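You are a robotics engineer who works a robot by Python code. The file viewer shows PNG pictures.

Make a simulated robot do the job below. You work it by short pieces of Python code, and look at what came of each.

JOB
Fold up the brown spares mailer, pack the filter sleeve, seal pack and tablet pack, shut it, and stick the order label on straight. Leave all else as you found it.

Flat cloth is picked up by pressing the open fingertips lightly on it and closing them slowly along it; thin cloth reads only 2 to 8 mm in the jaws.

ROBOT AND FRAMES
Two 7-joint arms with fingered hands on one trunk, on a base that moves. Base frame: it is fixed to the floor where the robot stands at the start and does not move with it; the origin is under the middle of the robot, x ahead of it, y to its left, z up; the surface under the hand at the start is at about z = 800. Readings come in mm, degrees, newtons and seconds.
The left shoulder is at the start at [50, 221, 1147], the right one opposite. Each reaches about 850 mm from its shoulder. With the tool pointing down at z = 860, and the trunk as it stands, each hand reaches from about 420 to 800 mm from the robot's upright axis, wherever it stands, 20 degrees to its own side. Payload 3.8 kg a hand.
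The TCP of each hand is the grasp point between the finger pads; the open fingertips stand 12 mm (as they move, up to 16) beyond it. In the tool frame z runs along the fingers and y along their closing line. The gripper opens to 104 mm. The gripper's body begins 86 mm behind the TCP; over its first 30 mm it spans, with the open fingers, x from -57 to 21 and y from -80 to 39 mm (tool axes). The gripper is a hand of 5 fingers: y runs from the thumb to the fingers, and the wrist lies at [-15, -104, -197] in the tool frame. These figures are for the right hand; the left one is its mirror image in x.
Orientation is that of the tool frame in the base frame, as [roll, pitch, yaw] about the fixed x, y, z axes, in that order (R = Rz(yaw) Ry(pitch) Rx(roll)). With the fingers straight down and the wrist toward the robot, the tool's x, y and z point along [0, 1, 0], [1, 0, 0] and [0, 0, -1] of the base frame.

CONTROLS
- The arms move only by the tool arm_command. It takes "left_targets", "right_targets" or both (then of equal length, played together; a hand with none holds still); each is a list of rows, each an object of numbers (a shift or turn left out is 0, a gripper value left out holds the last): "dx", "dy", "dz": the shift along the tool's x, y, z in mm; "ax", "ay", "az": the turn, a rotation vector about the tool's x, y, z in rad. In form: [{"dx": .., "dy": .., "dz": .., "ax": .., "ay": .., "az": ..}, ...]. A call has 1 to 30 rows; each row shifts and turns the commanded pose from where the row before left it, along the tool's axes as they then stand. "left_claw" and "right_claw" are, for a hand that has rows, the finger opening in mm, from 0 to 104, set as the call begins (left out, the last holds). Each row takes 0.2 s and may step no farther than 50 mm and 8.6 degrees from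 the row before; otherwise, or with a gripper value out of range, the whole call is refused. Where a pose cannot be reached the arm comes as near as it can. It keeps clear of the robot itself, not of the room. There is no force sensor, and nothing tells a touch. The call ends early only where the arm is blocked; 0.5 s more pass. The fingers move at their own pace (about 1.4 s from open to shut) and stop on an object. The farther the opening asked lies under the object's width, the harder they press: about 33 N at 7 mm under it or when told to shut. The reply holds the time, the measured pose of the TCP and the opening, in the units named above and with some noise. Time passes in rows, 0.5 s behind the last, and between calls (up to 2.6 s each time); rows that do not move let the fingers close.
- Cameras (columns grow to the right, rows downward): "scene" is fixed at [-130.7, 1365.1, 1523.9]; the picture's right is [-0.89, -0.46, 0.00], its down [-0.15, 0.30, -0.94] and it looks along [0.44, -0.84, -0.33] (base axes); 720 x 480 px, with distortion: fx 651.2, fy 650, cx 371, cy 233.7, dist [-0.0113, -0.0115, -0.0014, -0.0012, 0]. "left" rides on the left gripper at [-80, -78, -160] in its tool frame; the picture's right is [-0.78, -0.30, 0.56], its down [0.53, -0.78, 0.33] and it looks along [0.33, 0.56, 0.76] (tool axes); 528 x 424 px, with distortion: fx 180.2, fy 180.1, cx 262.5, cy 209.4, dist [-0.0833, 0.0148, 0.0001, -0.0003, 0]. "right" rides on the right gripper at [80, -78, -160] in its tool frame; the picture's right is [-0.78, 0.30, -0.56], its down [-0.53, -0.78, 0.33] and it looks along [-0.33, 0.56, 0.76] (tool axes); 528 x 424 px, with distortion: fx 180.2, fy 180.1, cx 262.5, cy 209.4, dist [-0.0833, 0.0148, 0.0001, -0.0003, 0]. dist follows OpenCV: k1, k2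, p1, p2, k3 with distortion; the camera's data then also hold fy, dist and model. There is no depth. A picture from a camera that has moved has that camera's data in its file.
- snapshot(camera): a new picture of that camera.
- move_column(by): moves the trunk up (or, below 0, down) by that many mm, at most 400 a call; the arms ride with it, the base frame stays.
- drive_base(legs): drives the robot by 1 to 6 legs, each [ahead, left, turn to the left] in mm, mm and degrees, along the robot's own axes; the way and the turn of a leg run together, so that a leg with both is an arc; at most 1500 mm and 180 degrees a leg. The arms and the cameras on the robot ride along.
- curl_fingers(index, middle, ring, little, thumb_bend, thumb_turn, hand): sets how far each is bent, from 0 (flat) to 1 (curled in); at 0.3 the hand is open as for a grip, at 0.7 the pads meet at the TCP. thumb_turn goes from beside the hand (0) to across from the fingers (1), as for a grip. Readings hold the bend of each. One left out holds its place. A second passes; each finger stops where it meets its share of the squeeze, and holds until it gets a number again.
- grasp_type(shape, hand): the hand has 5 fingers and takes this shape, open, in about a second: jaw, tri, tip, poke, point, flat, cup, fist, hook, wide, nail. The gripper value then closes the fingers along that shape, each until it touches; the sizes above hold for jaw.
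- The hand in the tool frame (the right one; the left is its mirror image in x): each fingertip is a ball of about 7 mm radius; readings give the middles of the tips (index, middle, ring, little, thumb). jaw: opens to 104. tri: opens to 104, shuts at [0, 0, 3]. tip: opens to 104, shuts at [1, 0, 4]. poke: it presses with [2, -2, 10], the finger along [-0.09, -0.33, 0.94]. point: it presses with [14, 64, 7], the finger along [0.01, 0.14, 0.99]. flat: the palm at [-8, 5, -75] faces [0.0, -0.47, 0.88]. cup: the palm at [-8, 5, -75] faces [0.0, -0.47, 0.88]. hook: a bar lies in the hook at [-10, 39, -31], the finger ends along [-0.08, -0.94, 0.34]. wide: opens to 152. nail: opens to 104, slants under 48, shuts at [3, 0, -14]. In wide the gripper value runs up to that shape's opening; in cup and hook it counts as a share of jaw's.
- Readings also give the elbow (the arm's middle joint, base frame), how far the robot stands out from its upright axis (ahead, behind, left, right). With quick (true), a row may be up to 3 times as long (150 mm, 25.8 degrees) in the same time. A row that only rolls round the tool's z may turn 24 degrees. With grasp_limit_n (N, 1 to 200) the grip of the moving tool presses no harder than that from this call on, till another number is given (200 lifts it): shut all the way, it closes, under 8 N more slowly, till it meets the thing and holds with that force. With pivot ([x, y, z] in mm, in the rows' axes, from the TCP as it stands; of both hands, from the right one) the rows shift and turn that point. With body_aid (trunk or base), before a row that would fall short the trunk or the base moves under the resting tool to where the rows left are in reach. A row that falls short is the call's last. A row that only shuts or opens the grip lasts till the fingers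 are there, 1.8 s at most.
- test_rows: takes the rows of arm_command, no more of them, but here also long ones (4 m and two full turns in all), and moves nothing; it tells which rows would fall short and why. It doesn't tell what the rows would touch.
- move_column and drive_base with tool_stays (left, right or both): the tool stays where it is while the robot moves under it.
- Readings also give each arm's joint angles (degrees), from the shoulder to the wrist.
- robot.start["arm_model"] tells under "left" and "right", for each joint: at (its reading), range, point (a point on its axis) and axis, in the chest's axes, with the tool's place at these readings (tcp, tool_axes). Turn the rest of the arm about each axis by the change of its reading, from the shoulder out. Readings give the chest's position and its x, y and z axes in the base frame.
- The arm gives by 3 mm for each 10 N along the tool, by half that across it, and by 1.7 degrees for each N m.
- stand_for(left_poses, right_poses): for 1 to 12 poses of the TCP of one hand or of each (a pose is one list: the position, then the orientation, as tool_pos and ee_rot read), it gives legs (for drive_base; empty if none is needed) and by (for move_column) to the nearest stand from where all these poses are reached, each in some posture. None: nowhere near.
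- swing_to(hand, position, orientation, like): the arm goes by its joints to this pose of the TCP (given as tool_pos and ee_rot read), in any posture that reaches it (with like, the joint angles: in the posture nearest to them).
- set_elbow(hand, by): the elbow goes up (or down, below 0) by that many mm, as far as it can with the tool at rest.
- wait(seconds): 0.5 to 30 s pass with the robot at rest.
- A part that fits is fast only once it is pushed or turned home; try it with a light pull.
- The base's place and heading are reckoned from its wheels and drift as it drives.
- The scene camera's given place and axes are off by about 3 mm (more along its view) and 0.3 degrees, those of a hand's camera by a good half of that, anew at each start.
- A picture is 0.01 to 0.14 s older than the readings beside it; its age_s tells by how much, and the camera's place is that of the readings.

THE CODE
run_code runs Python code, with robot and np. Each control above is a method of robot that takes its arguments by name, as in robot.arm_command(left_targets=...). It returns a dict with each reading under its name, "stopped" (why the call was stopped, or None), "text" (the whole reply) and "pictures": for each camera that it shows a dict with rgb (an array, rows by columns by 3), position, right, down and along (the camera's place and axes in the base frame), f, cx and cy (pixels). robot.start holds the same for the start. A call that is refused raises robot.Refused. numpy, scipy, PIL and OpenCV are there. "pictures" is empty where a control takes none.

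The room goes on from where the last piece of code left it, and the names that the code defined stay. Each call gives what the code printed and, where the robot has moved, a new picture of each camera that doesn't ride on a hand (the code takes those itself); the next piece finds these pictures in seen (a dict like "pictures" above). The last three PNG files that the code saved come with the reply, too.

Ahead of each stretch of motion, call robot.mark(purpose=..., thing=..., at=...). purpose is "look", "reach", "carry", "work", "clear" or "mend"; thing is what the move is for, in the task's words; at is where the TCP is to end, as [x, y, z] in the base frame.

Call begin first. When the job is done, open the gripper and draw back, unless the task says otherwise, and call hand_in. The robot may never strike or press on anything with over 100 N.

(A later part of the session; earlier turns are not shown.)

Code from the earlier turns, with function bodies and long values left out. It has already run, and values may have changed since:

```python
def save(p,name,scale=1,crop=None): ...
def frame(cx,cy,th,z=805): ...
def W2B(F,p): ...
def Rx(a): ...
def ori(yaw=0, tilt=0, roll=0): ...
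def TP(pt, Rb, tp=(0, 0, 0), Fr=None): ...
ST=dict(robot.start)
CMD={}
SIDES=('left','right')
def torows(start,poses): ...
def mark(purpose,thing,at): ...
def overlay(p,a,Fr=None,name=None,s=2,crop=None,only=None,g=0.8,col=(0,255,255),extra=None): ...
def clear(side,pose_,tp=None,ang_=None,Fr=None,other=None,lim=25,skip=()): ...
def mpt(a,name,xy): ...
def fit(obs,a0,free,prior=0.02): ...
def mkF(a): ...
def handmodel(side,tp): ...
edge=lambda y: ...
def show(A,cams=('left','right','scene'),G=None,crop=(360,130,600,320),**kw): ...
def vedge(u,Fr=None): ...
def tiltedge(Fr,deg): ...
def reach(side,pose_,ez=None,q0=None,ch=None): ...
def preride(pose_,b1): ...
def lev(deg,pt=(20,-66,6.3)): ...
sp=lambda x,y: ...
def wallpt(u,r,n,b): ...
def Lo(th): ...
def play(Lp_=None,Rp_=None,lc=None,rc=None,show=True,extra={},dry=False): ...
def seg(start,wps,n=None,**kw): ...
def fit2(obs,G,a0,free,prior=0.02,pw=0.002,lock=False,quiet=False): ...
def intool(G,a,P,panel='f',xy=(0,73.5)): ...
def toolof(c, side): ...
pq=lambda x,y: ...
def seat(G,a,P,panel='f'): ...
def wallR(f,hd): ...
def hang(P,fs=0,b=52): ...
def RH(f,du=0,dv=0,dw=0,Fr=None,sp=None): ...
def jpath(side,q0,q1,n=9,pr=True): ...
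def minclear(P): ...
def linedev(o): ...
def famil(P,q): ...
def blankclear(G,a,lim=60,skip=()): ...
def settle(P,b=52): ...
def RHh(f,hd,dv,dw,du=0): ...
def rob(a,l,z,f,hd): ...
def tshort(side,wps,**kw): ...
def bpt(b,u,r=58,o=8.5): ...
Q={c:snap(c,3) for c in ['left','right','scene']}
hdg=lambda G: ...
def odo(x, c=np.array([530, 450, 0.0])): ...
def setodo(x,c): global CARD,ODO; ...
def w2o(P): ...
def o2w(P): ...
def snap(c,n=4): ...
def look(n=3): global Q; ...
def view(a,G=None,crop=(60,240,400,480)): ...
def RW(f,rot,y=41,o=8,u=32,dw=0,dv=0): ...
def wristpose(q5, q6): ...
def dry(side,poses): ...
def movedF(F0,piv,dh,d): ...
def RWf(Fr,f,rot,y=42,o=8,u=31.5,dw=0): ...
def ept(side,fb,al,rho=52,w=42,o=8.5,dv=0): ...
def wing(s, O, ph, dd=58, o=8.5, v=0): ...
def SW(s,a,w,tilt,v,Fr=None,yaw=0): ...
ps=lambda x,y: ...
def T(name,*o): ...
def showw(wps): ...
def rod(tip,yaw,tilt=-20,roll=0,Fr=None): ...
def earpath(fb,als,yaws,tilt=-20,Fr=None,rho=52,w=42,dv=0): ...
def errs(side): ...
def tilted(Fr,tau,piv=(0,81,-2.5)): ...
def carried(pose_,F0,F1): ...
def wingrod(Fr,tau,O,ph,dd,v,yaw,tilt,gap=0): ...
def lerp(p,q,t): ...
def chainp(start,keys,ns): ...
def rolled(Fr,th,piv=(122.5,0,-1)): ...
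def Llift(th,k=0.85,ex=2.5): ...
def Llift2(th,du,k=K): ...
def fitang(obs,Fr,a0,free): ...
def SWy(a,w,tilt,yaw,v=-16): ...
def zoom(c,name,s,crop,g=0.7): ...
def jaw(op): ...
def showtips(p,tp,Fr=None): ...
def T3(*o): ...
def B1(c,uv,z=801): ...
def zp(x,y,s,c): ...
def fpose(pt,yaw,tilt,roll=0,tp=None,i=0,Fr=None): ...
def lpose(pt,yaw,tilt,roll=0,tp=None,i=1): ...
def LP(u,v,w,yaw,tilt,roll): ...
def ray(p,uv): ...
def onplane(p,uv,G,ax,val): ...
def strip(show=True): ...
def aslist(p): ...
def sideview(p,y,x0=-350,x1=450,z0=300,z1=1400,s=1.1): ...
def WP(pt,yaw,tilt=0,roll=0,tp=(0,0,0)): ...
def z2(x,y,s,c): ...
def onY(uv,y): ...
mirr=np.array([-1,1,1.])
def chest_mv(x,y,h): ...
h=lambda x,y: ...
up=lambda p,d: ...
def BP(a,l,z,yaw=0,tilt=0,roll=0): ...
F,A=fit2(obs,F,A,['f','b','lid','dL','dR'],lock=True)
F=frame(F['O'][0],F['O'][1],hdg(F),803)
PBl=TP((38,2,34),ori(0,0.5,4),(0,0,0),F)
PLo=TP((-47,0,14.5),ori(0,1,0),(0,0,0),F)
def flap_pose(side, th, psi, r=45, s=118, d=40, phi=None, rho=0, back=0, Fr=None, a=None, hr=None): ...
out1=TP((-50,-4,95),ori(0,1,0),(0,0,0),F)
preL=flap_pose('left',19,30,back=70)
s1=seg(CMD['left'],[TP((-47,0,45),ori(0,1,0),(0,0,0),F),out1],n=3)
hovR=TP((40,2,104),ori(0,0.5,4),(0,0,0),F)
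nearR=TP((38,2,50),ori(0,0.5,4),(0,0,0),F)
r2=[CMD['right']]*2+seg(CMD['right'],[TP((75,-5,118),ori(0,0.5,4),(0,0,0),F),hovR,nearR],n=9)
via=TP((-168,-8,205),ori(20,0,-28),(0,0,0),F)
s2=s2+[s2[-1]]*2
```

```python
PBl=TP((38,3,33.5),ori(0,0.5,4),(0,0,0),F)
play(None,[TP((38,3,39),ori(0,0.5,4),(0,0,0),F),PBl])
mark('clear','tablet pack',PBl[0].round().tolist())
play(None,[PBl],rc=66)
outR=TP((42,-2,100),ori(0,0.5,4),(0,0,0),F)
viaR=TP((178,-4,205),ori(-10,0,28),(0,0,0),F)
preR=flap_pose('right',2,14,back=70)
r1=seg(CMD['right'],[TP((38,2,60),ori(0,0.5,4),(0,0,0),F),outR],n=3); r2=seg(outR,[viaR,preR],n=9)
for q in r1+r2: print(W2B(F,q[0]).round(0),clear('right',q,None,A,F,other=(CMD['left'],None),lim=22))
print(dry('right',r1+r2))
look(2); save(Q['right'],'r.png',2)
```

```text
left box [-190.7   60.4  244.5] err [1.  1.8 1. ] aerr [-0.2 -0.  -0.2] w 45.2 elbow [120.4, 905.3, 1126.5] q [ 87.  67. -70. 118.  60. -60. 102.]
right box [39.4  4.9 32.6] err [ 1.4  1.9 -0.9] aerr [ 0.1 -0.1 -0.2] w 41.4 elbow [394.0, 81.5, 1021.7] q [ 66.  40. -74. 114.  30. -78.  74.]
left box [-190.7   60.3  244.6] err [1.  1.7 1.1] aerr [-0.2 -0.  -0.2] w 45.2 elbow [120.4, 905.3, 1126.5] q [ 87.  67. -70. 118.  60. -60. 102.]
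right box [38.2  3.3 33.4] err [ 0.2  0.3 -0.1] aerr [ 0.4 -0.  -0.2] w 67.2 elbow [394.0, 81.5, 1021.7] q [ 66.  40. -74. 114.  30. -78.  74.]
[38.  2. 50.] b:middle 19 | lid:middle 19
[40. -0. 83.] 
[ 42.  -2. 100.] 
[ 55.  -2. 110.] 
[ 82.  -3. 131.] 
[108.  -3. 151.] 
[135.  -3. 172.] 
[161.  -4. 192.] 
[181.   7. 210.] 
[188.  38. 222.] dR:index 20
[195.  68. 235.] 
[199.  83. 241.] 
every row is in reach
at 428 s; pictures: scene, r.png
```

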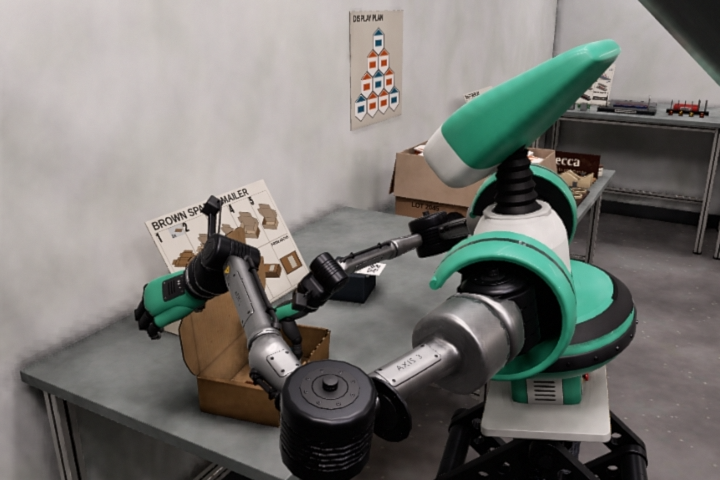

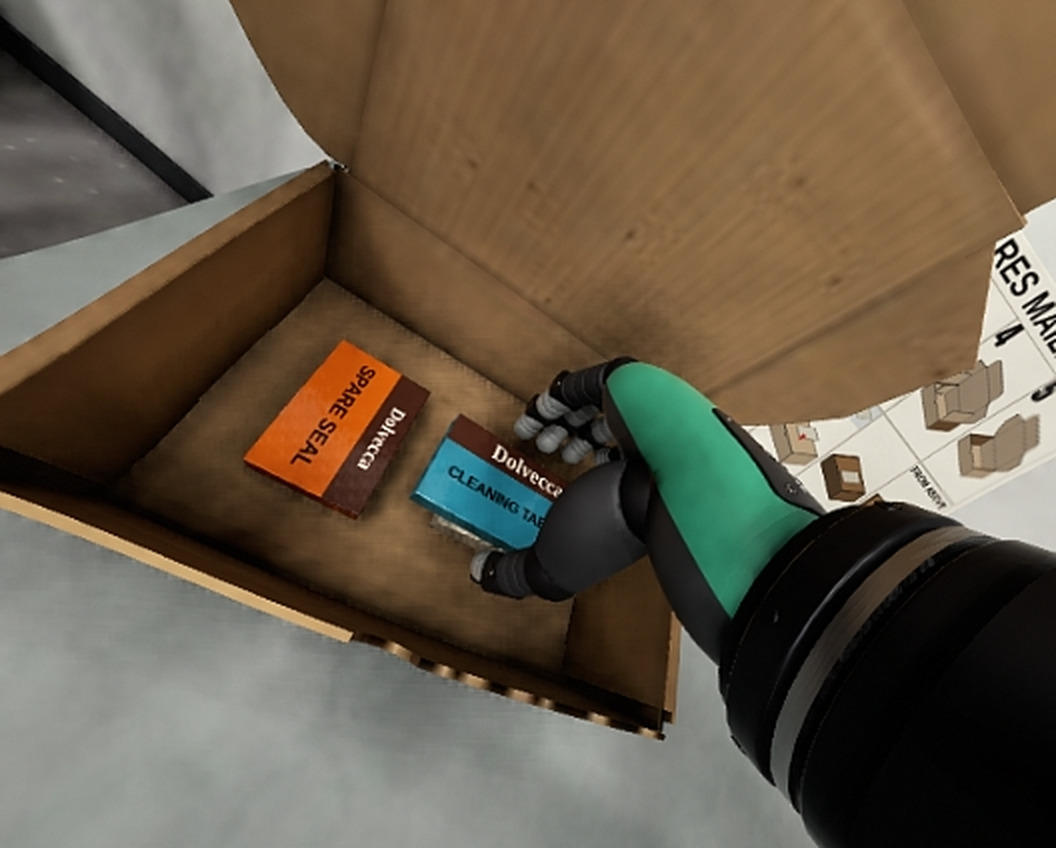

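```python
mark('clear','tablet pack',outR[0].round().tolist())
play(None,r1,show=False)
mark('reach','dust flaps',flap_pose('right',2,14)[0].round().tolist())
play(None,r2,rc=46)
look(4); save(Q['left'],'l.png',2); save(Q['right'],'r.png',2)
```

```text
left box [-192.5   58.5  244.7] err [-0.8 -0.   1.2] aerr [-0.2 -0.  -0.2] w 45.2 elbow [122.5, 903.2, 1131.3] q [ 90.  67. -72. 118.  60. -60. 102.]
right box [200.   83.  239.5] err [ 1.   0.1 -1.9] aerr [0.2 0.1 0.1] w 45.4 elbow [333.1, -35.6, 1093.9] q [ 68.  68. -47. 105.  82. -54.  64.]
at 431 s; pictures: scene, l.png, r.png
```

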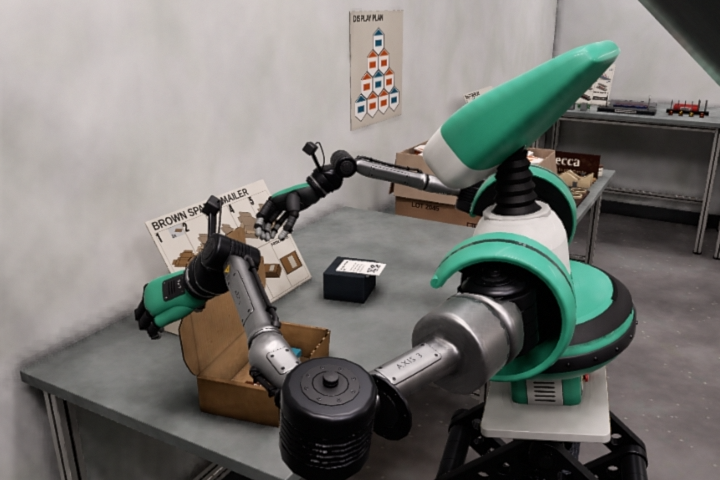

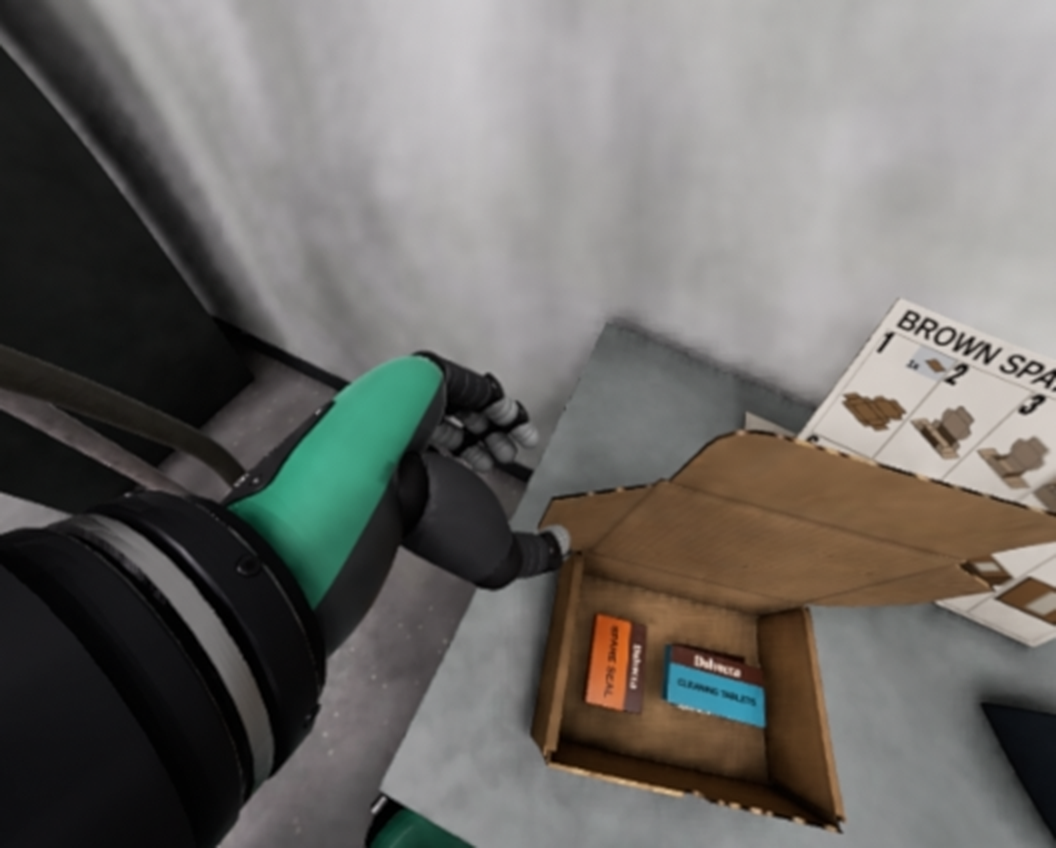

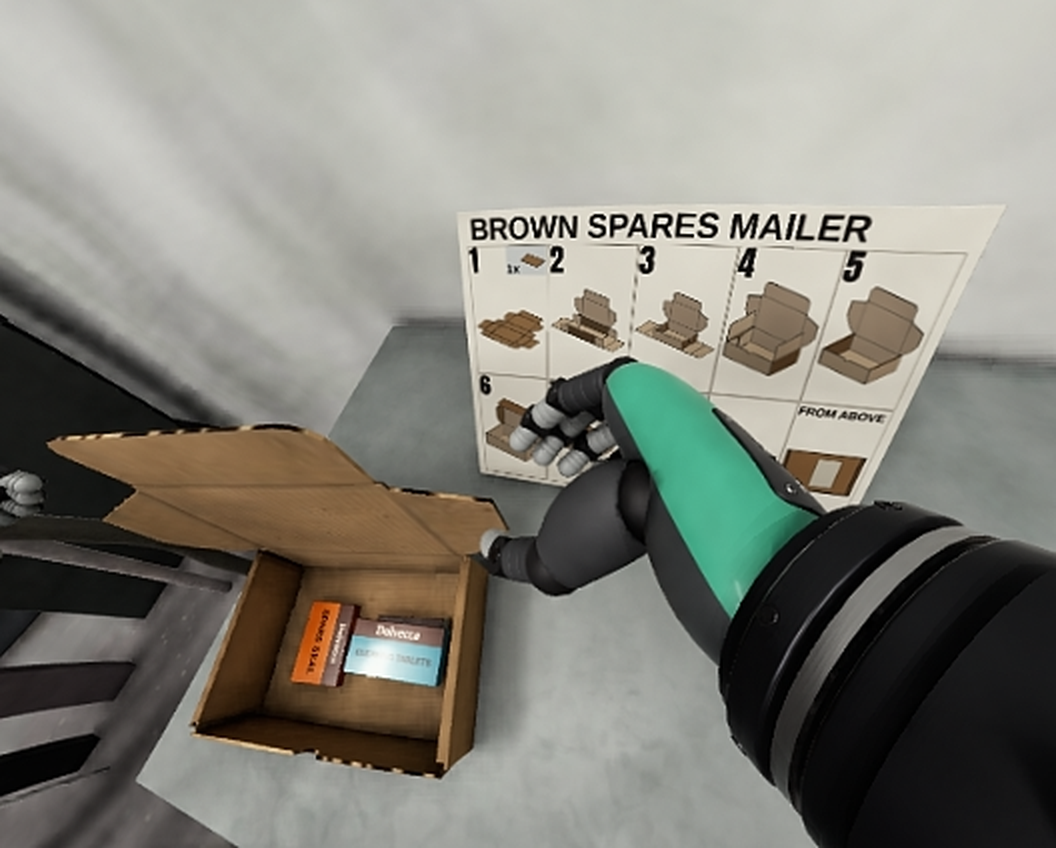

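```python
L_=Q['left'];R_=Q['right']; QP=dict(Q)
overlay(L_,A,F,'l.png',4,(255,200,528,424)); overlay(R_,A,F,'r.png',4,(10,200,280,400))
```

```text
at 431 s; pictures: l.png, r.png
```

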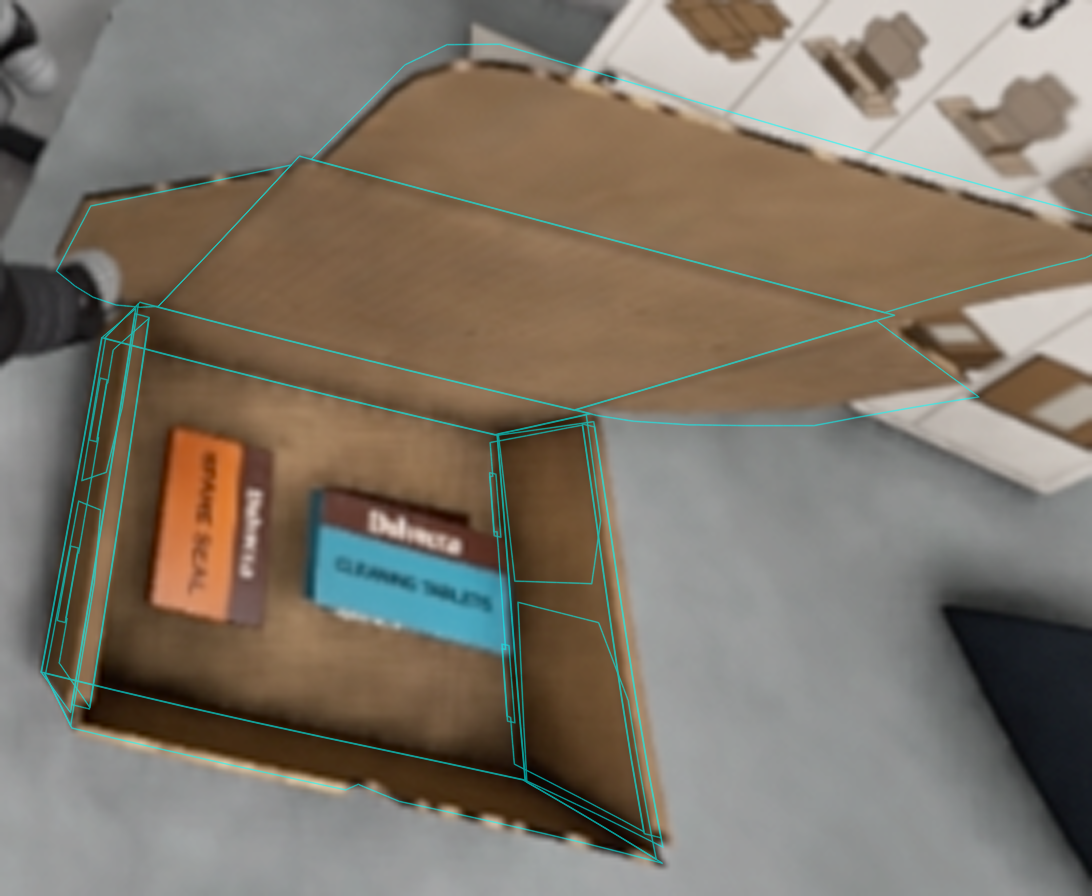

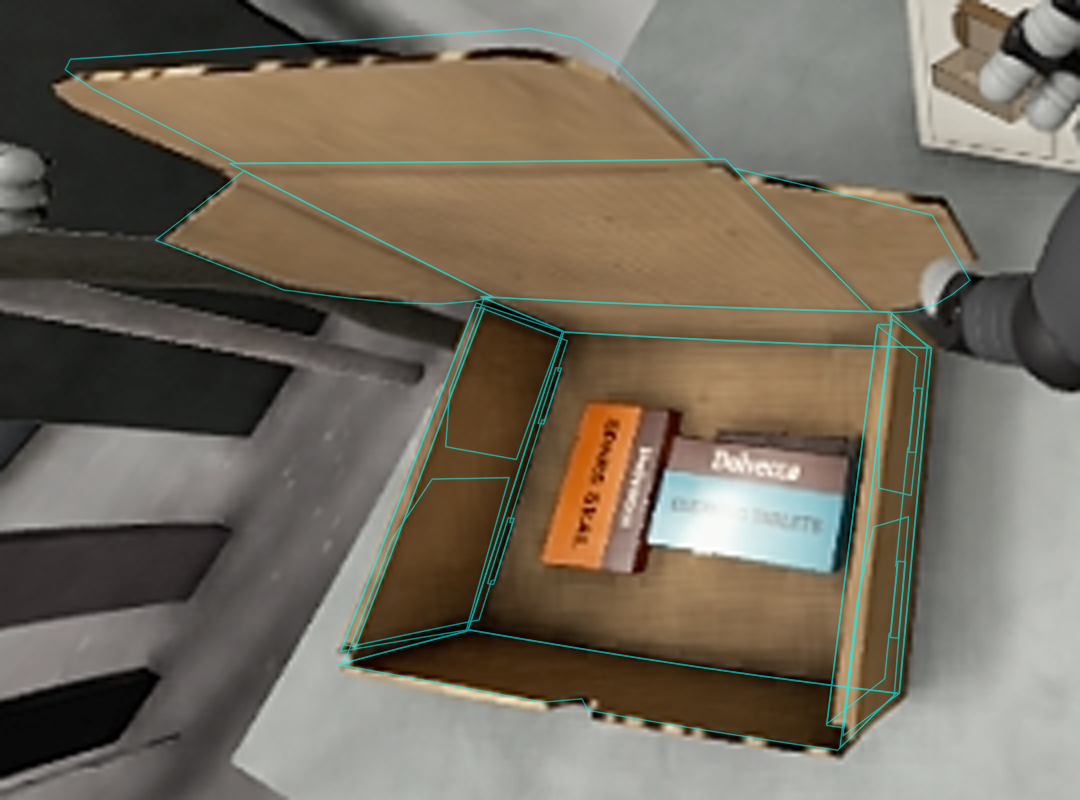

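```python
cl=(255,200);cr=(10,200)
zl=lambda x,y:z2(x,y,4,cl); zr=lambda x,y:z2(x,y,4,cr)
obs=[(L_,zl(75,727),'f',(-120,73.5)),(L_,zl(664,866),'f',(120,73.5)),(L_,zl(86,196),'dL',(126,63)),(L_,zl(56,255),'dL',(66,63)),(L_,zl(962,380),'dR',(126,63)),(L_,zl(303,160),'lid',(-111,152)),(L_,zl(897,318),'lid',(111,152)),(L_,zl(140,304),'b',(-120,73.5)),(L_,zl(490,61),'t',(-90,68)),
(R_,zr(343,668),'f',(-120,73.5)),(R_,zr(840,756),'f',(120,73.5)),(R_,zr(163,240),'dL',(126,63)),(R_,zr(943,200),'dR',(126,63)),(R_,zr(977,258),'dR',(66,63)),(R_,zr(725,166),'lid',(111,152)),(R_,zr(893,314),'b',(120,73.5)),(R_,zr(530,52),'t',(90,68)),(R_,zr(484,298),'b',(-120,73.5))]
F1,A=fit2(obs,F,A,['f','b','lid','dL','dR','t'],lock=True); F=frame(F1['O'][0],F1['O'][1],hdg(F1),803); print(hdg(F))
def foldpath(psiF=62,thF=98,n=9,s=118,d=40,r=45):
    out={}
    for side in SIDES:
        th0=A['dL'] if side=='left' else A['dR']; P=[]
        for k in range(1,n+1):
            t=k/n; th=th0+(thF-th0)*t
            psi=min(th+12+18*min(1,t*4.5),psiF)
            P.append((th,psi))
        # limit the turn per row
        ps=th0+12; Pp=[]
        for th,psi in P: ps=min(psi,ps+8.3); Pp.append((th,ps))
        out[side]=Pp
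    return out
for psiF in (58,62,66):
  for hrF in (25,35,45):
    res=[]
    for side in SIDES:
        th0=A['dL'] if side=='left' else A['dR']
        ps=[flap_pose(side,th0,th0+12),flap_pose(side,30,50),flap_pose(side,60,psiF),flap_pose(side,98,psiF),flap_pose(side,95,psiF,phi=20,hr=20*hrF/45),flap_pose(side,92,psiF,phi=45,hr=hrF)]
        res.append(ps)
    t=robot.test_rows(left_targets=torows(CMD['left'],res[0]),right_targets=torows(CMD['right'],res[1]))['text'].split('\n')[0]
    print(psiF,hrF,t[:200],reach('left',res[0][-1],1020))
```

```text
O [533.5 487.9 803. ] rot [-0.  -0.  -0.1] {'f': 96.5, 'b': 76.6, 'lid': 9.0, 'dL': 16.0, 'dR': -1.1, 't': 2.0} res [-0.6  0.6 -0.1  0.1  0.7  0.2 -0.   1.5  0.4 -0.4 -1.   0.6 -0.9  1.   0.1 -0.2  2.6  0.4 -0.8 -0.6 -0.3 -0.7  0.9 -1.8 -0.8 -0.7 -0.3  1.2  0.9  0.  -0.
 -0.1 -0.5 -1.2  0.2 -0.2]
12.671761649249294
58 25 every row is in reach q [  67   45  -98  133  -25 -101  163] e 0/0 el [ 189.  846. 1020.]
58 35 every row is in reach q [  69   43 -106  128  -37 -104  170] e 0/0 el [ 198.  840. 1020.]
58 45 every row is in reach q [  61   42 -103  122  -52 -103  172] e 0/0 el [183. 832. 992.]
62 25 every row is in reach q [  68   42  -99  131  -23 -106  166] e 0/0 el [ 202.  837. 1020.]
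62 35 every row is in reach q [  68   40 -105  127  -35 -108  172] e 0/0 el [ 207.  831. 1015.]
62 45 every row is in reach q [  57   40  -99  121  -52 -105  172] e 0/0 el [183. 823. 979.]
66 25 every row is in reach q [  70   39 -100  130  -21 -111  169] e 0/0 el [ 215.  827. 1020.]
66 35 every row is in reach q [  65   38 -102  126  -35 -111  172] e 0/0 el [ 208.  822. 1002.]
66 45 every row is in reach q [  54   37  -96  120  -53 -107  172] e 0/0 el [181. 813. 967.]
at 431 s; pictures: scene
```

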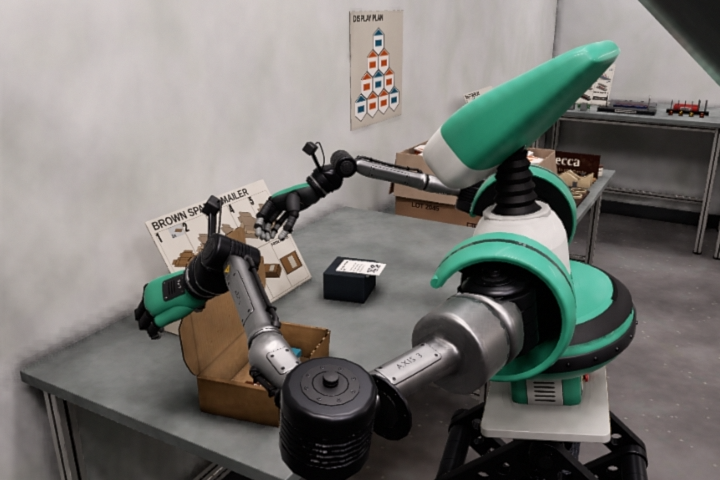

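```python
A.update(f=86.5,b=87.3,lid=-2.2); F=frame(546.5,491.6,12.8,803)
F1,A=fit2(obs,F,A,['lid','dL','dR','t'],lock=True); F=frame(F1['O'][0],F1['O'][1],hdg(F1),803); print(hdg(F))
H0=mpt(A,'b',(0,73.5)); print(H0, A['b']+A['lid']-90)
for side in SIDES:
    sg=mirr if side=='left' else 1; th0=A['dL'] if side=='left' else A['dR']
    for bk in (50,30,0): print(side,bk,clear(side,flap_pose(side,th0,th0+12,back=bk),None,A,F,lim=22))
print(ST['right_fingertips'],ST['left_fingertips'])
```

```text
O [545.9 490.8 802.8] rot [-0.   0.2 -0.1] {'lid': -1.6, 'dL': 15.8, 'dR': -1.3, 't': 2.6} res [-0.5  0.6  0.1  0.   1.  -0.2  0.1  1.4  1.4 -0.6 -0.4  0.3  0.2  0.8  0.3 -0.1  3.9  0.2 -1.  -0.6 -0.3 -0.8 -0.1 -2.  -1.  -1.1 -0.5  1.   0.4 -0.3 -0.3
 -0.  -1.5 -1.5 -0.4 -0.1]
12.697729019643258
[ 0.  82.  73.4] -4.26730347117622
left 50 
left 30 dL:middle 18,index 21
left 0 dL:ring 19,middle 21,thumb 21
right 50 
right 30 dR:middle 19,index 21
right 0 dR:ring 19,middle 21,thumb 22
[[5.9, 29.9, 4.1], [-10.7, 31.0, 4.5], [-28.5, 31.2, 0.5], [-41.6, 33.3, -11.9], [0.2, -31.4, 2.2]] [[-5.8, 29.9, 4.2], [11.1, 30.7, 3.5], [27.7, 31.2, 1.2], [42.4, 32.9, -12.6], [0.2, -31.0, 2.8]]
at 431 s; pictures: none, as the robot has not moved
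```

```python
th0={'left':A['dL'],'right':A['dR']}
P0={s:flap_pose(s,th0[s],th0[s]+12) for s in SIDES}
mark('reach','dust flaps',P0['right'][0].round().tolist())
play(seg(CMD['left'],[P0['left']],n=4),seg(CMD['right'],[P0['right']],n=4))
play([P0['left']],[P0['right']],lc=0,rc=0,extra=dict(grasp_limit_n=20))
print(ST['left_fingertips'],ST['right_fingertips'])
look(3); overlay(Q['left'],A,F,'l.png',3,(200,150,528,424)); overlay(Q['right'],A,F,'r.png',3,(0,150,330,424))
```

```text
left box [-148.7   79.9  190.5] err [ 0.8  0.  -1.4] aerr [-0.1  0.2 -0.1] w 45.2 elbow [154.5, 892.6, 1107.8] q [ 84.  59. -75. 114.  50. -56. 107.]
right box [150.3  92.1 188.7] err [-0.7  0.5 -2.3] aerr [ 0.2  0.  -0.2] w 45.4 elbow [344.9, -16.0, 1069.2] q [ 64.  62. -50. 105.  74. -50.  66.]
left box [-148.8   80.3  190.2] err [ 0.7  0.4 -1.7] aerr [ 0.1  0.3 -0. ] w 0.2 elbow [154.5, 892.6, 1107.8] q [ 84.  59. -75. 114.  50. -56. 107.]
right box [151.5  92.6 189. ] err [ 0.5  1.  -2. ] aerr [ 0.1  0.  -0.1] w 0.0 elbow [344.9, -16.0, 1069.2] q [ 64.  62. -50. 105.  74. -50.  66.]
[[-8.6, 1.6, 4.2], [10.2, 3.7, 2.5], [27.5, 5.1, 0.4], [42.1, 1.9, -11.1], [-1.8, -9.6, 2.2]] [[7.9, 2.0, 4.4], [-9.9, 4.0, 3.9], [-27.9, 6.0, 0.1], [-42.1, 1.5, -12.5], [0.4, -9.9, 2.3]]
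at 435 s; pictures: scene, l.png, r.png
```

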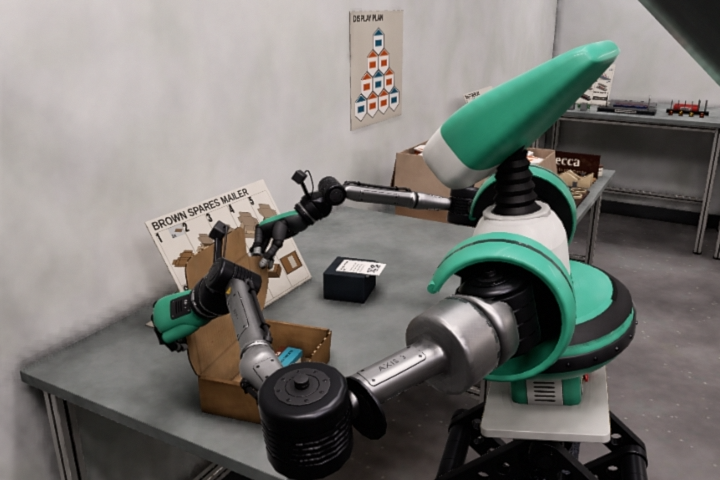

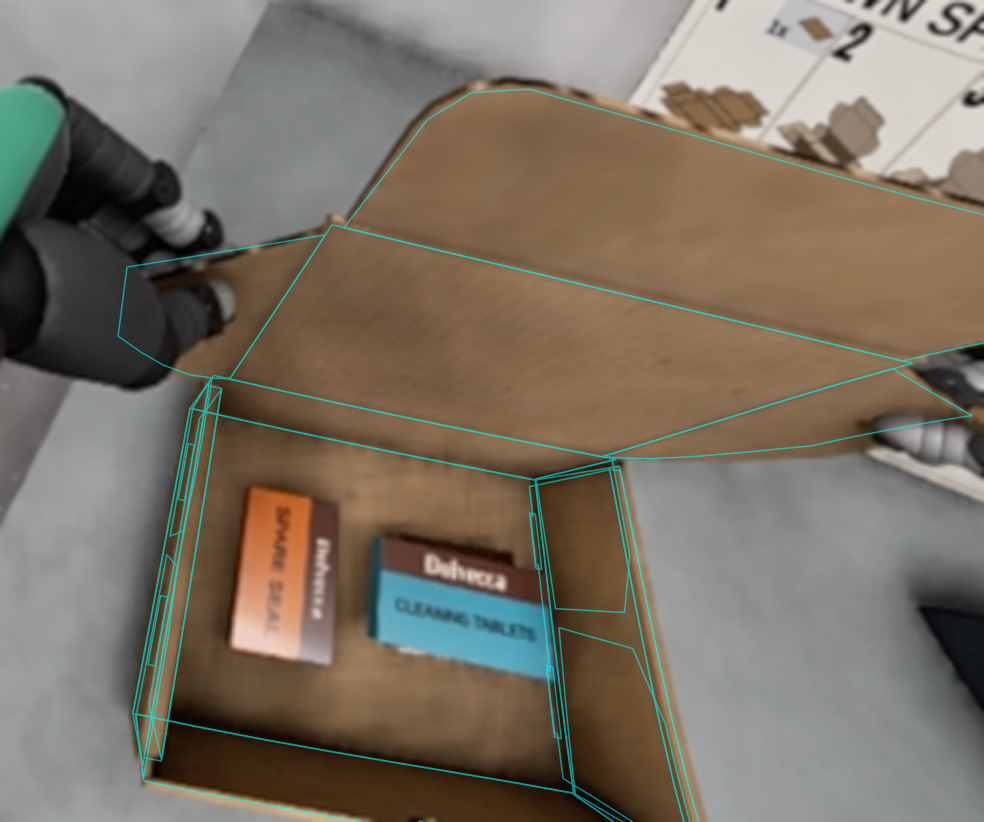

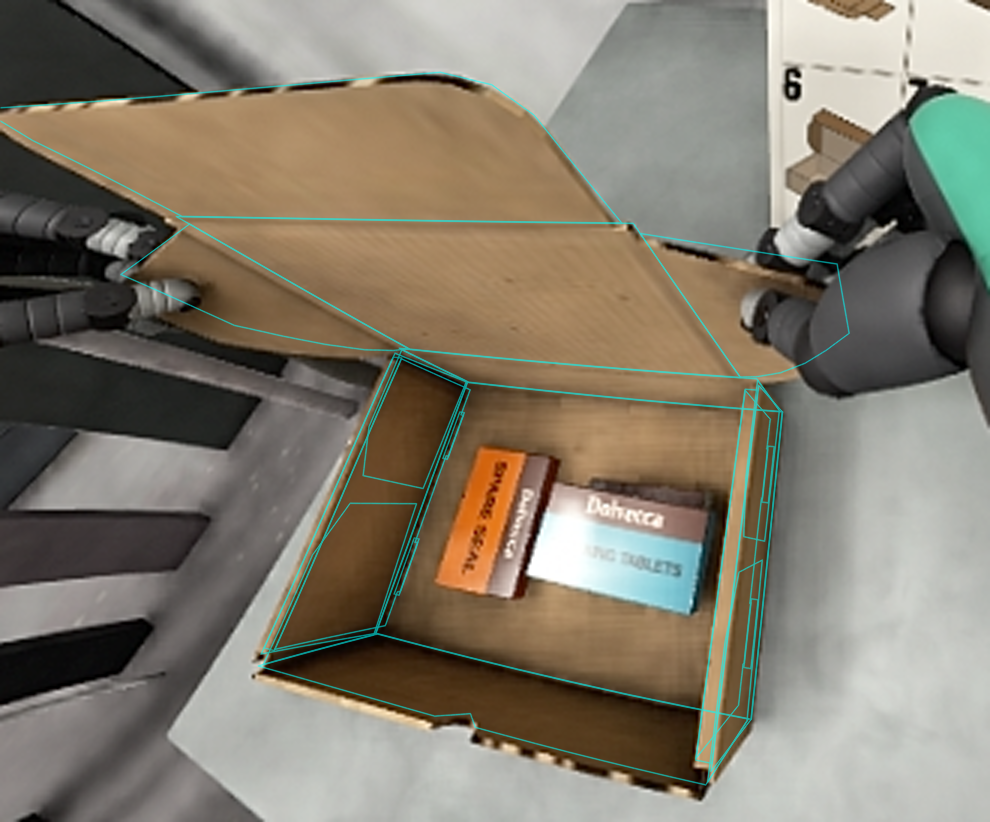

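```python
TPIN=np.array([0,-4,3.3]); PH0=-4.5
pin={}
for s in SIDES:
    sg=1 if s=='right' else -1
    p=W2B(F,CMD[s][0]+CMD[s][1]@TPIN); loc=(p-H0)@Rx(PH0)
    pin[s]=dict(d=np.hypot(sg*loc[0]-111,loc[1]),th=np.degrees(np.arctan2(-loc[1],sg*loc[0]-111)),s=loc[2])
print(pin)
def fp(side,th,psi,phi=PH0,hr=None,rho=0,r=45,off=(0,0,0),back=0):
    sg=1 if side=='right' else -1; d=pin[side]['d']; t=np.radians(th)
    loc=np.array([sg*(111+d*np.cos(t)),-d*np.sin(t),pin[side]['s']-rho])
    Rb=Rx(phi if hr is None else hr)@ori(-sg*psi,0,sg*r)
    return TP(H0+Rx(phi)@loc+np.array(off),Rb,TPIN+[0,0,back],F)
PP={}
for s in SIDES:
    ts=[0.06,0.2,0.4,0.6,0.8,1.0]; ps0=th0[s]+12
    PP[s]=[fp(s,pin[s]['th']+(55-pin[s]['th'])*t,ps0+(60-ps0)*(k+1)/6,rho=0.5) for k,t in enumerate(ts)]
    print([ (round(pin[s]['th']+(55-pin[s]['th'])*t),round(ps0+(60-ps0)*(k+1)/6)) for k,t in enumerate(ts)])
mark('work','dust flaps',fp('right',98,62)[0].round().tolist())
play(PP['left'],PP['right'])
print(ST['left_fingertips'],ST['right_fingertips'])
A2={**A,'dL':55,'dR':55}
look(3); overlay(Q['left'],A2,F,'l.png',3,(200,130,528,424)); overlay(Q['right'],A2,F,'r.png',3,(0,130,330,424))
```

```text
{'left': {'d': np.float64(37.21679281392718), 'th': np.float64(21.820722140170787), 's': np.float64(115.61131848917151)}, 'right': {'d': np.float64(37.08096878929768), 'th': np.float64(4.779304587717449), 's': np.float64(115.65495399595555)}}
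[(24, 33), (28, 39), (35, 44), (42, 49), (48, 55), (55, 60)]
[(8, 19), (15, 27), (25, 35), (35, 44), (45, 52), (55, 60)]
left box [-136.6   61.7  192.5] err [ 0.4  0.9 -0.4] aerr [0.2 0.1 0.2] w 0.2 elbow [222.6, 847.2, 1100.3] q [ 86.  44. -78. 119.  32. -95. 142.]
right box [139.2  60.3 192.5] err [ 2.3 -0.6 -0.4] aerr [0.6 0.1 0.3] w 0.0 elbow [384.2, 39.0, 1044.7] q [ 67.  49. -57. 124.  25. -97. 131.]
[[-6.2, 2.5, 4.1], [9.5, 4.0, 3.2], [27.5, 5.1, 0.4], [42.1, 1.9, -11.1], [0.1, -9.8, 2.2]] [[8.8, 1.8, 3.7], [-10.5, 5.5, 4.0], [-27.6, 7.9, 0.2], [-42.1, 1.5, -12.5], [0.4, -9.9, 2.3]]
at 437 s; pictures: scene, l.png, r.png
```

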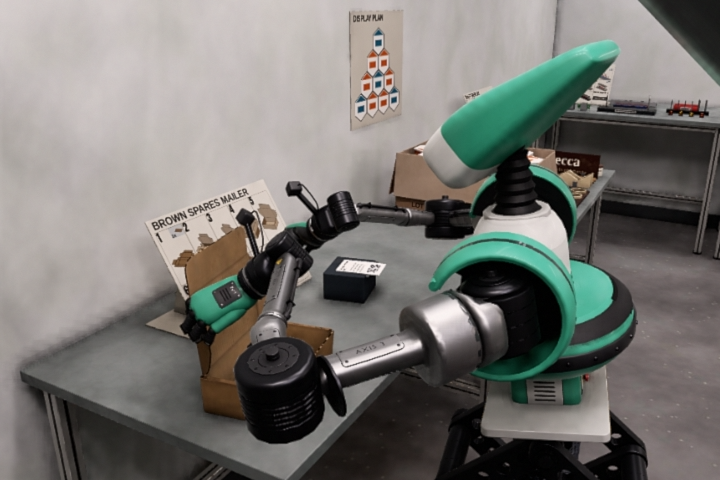

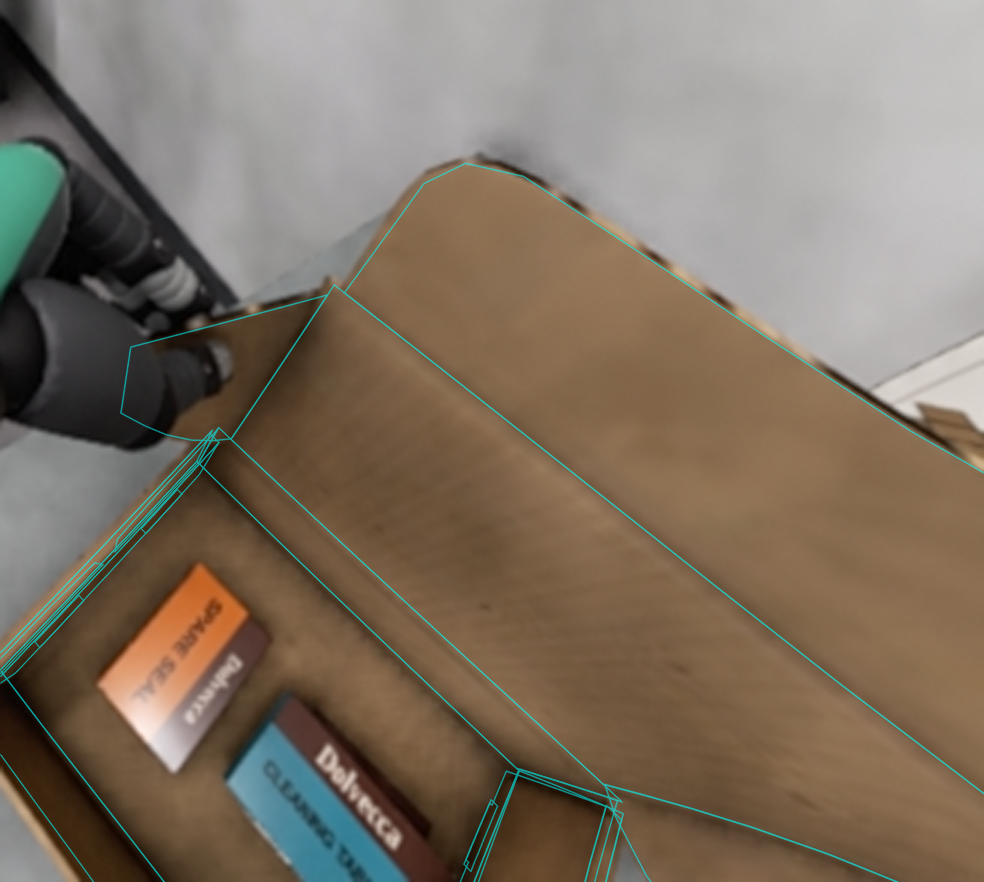

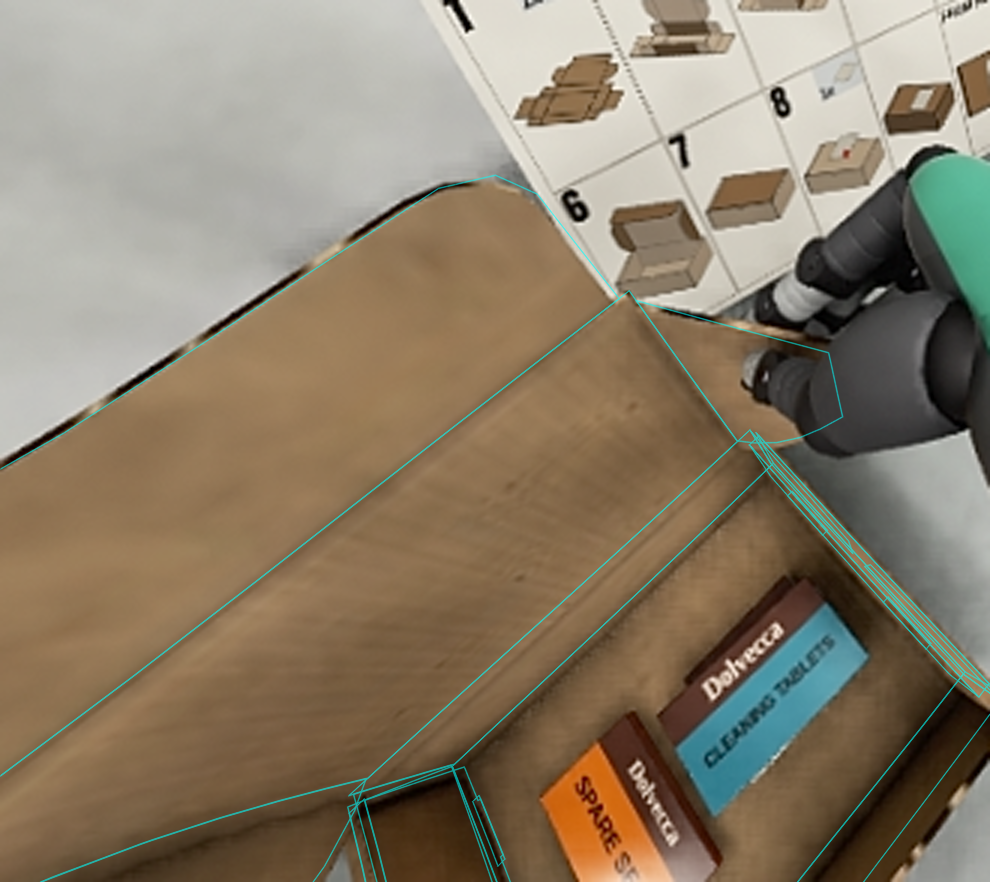

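```python
PP={s:[fp(s,th,ps,rho=1.0) for th,ps in [(63,63),(73,65),(83,66),(93,66),(100,66)]] for s in SIDES}
play(PP['left'],PP['right'])
print(ST['left_fingertips'],ST['right_fingertips'])
A2={**A,'dL':98,'dR':98}
look(3); overlay(Q['left'],A2,F,'l.png',3,(200,150,528,424)); overlay(Q['right'],A2,F,'r.png',3,(0,150,330,424))
```

```text
left box [-113.6   55.1  193.2] err [-4.5  1.   0.3] aerr [0.2 0.  0.8] w 0.2 elbow [254.4, 822.4, 1096.4] q [  86.   35.  -79.  116.   30. -105.  148.]
right box [114.6  54.2 192.1] err [ 5.4 -0.1 -0.9] aerr [ 0.4 -0.4 -0.9] w 0.0 elbow [404.3, 76.8, 1039.8] q [  69.   40.  -61.  121.   20. -108.  137.]
[[-7.6, 5.6, 5.0], [10.2, 2.7, 1.4], [27.1, 1.6, -0.7], [42.1, 1.9, -11.1], [-2.9, -7.8, 2.2]] [[4.9, 5.4, 4.9], [-11.2, 2.0, 2.6], [-26.8, 4.0, 0.0], [-42.1, 1.5, -12.5], [2.8, -7.8, 3.1]]
at 438 s; pictures: scene, l.png, r.png
```

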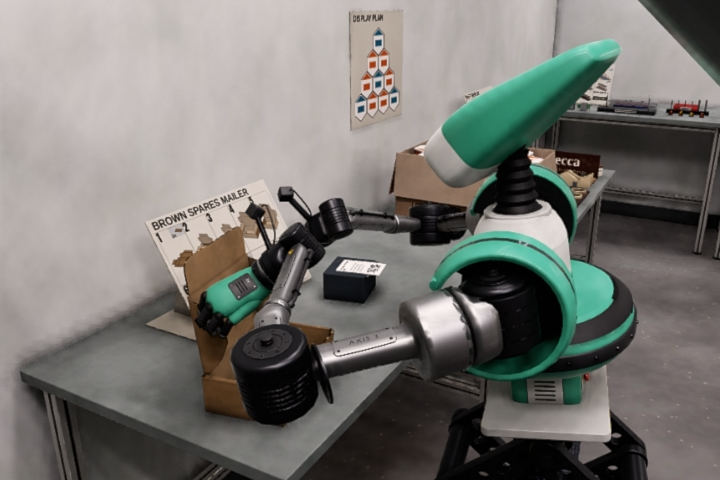

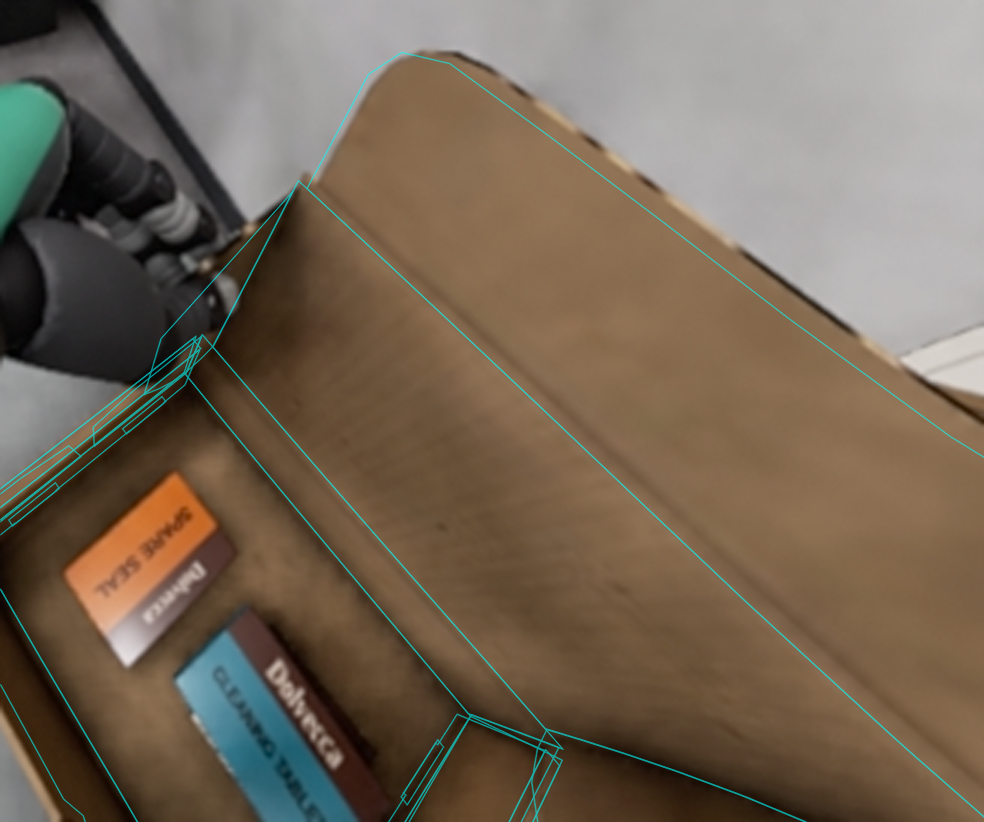

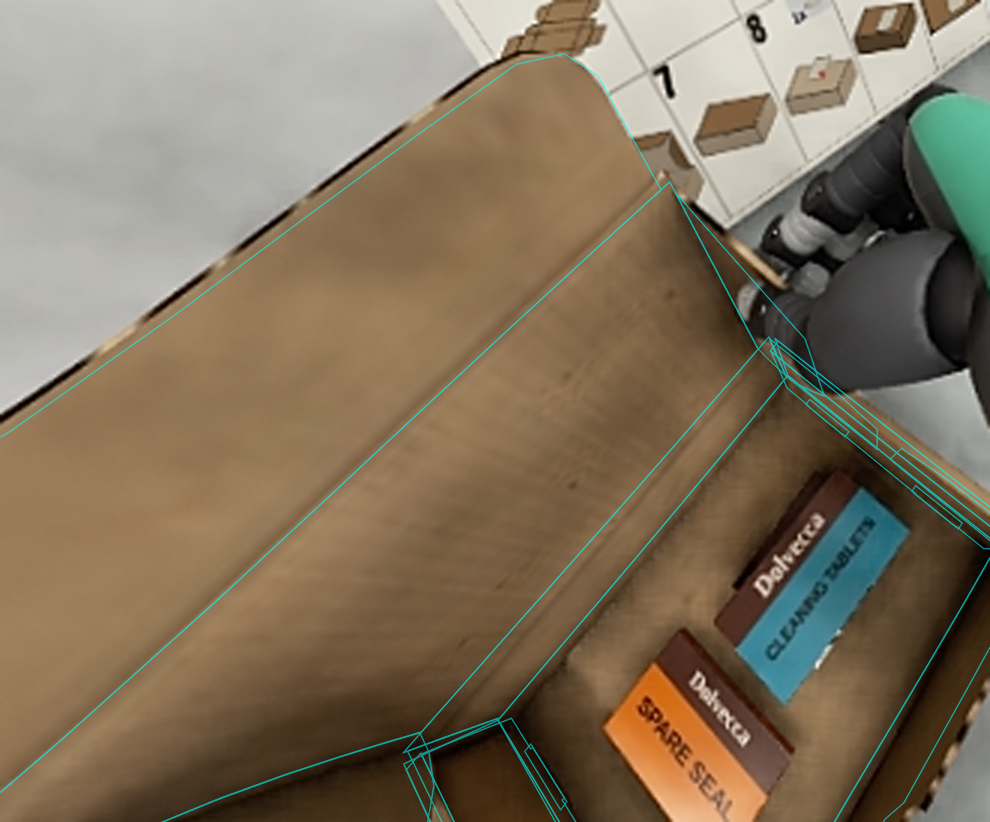

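```python
L_=Q['left'];R_=Q['right']
zoom('left','l.png',2,(0,0,528,424),0.6); zoom('right','r.png',2,(0,0,528,424),0.6); zoom('scene','s.png',5,(170,200,350,440),0.6)
```

```text
at 438 s; pictures: l.png, r.png, s.png
```

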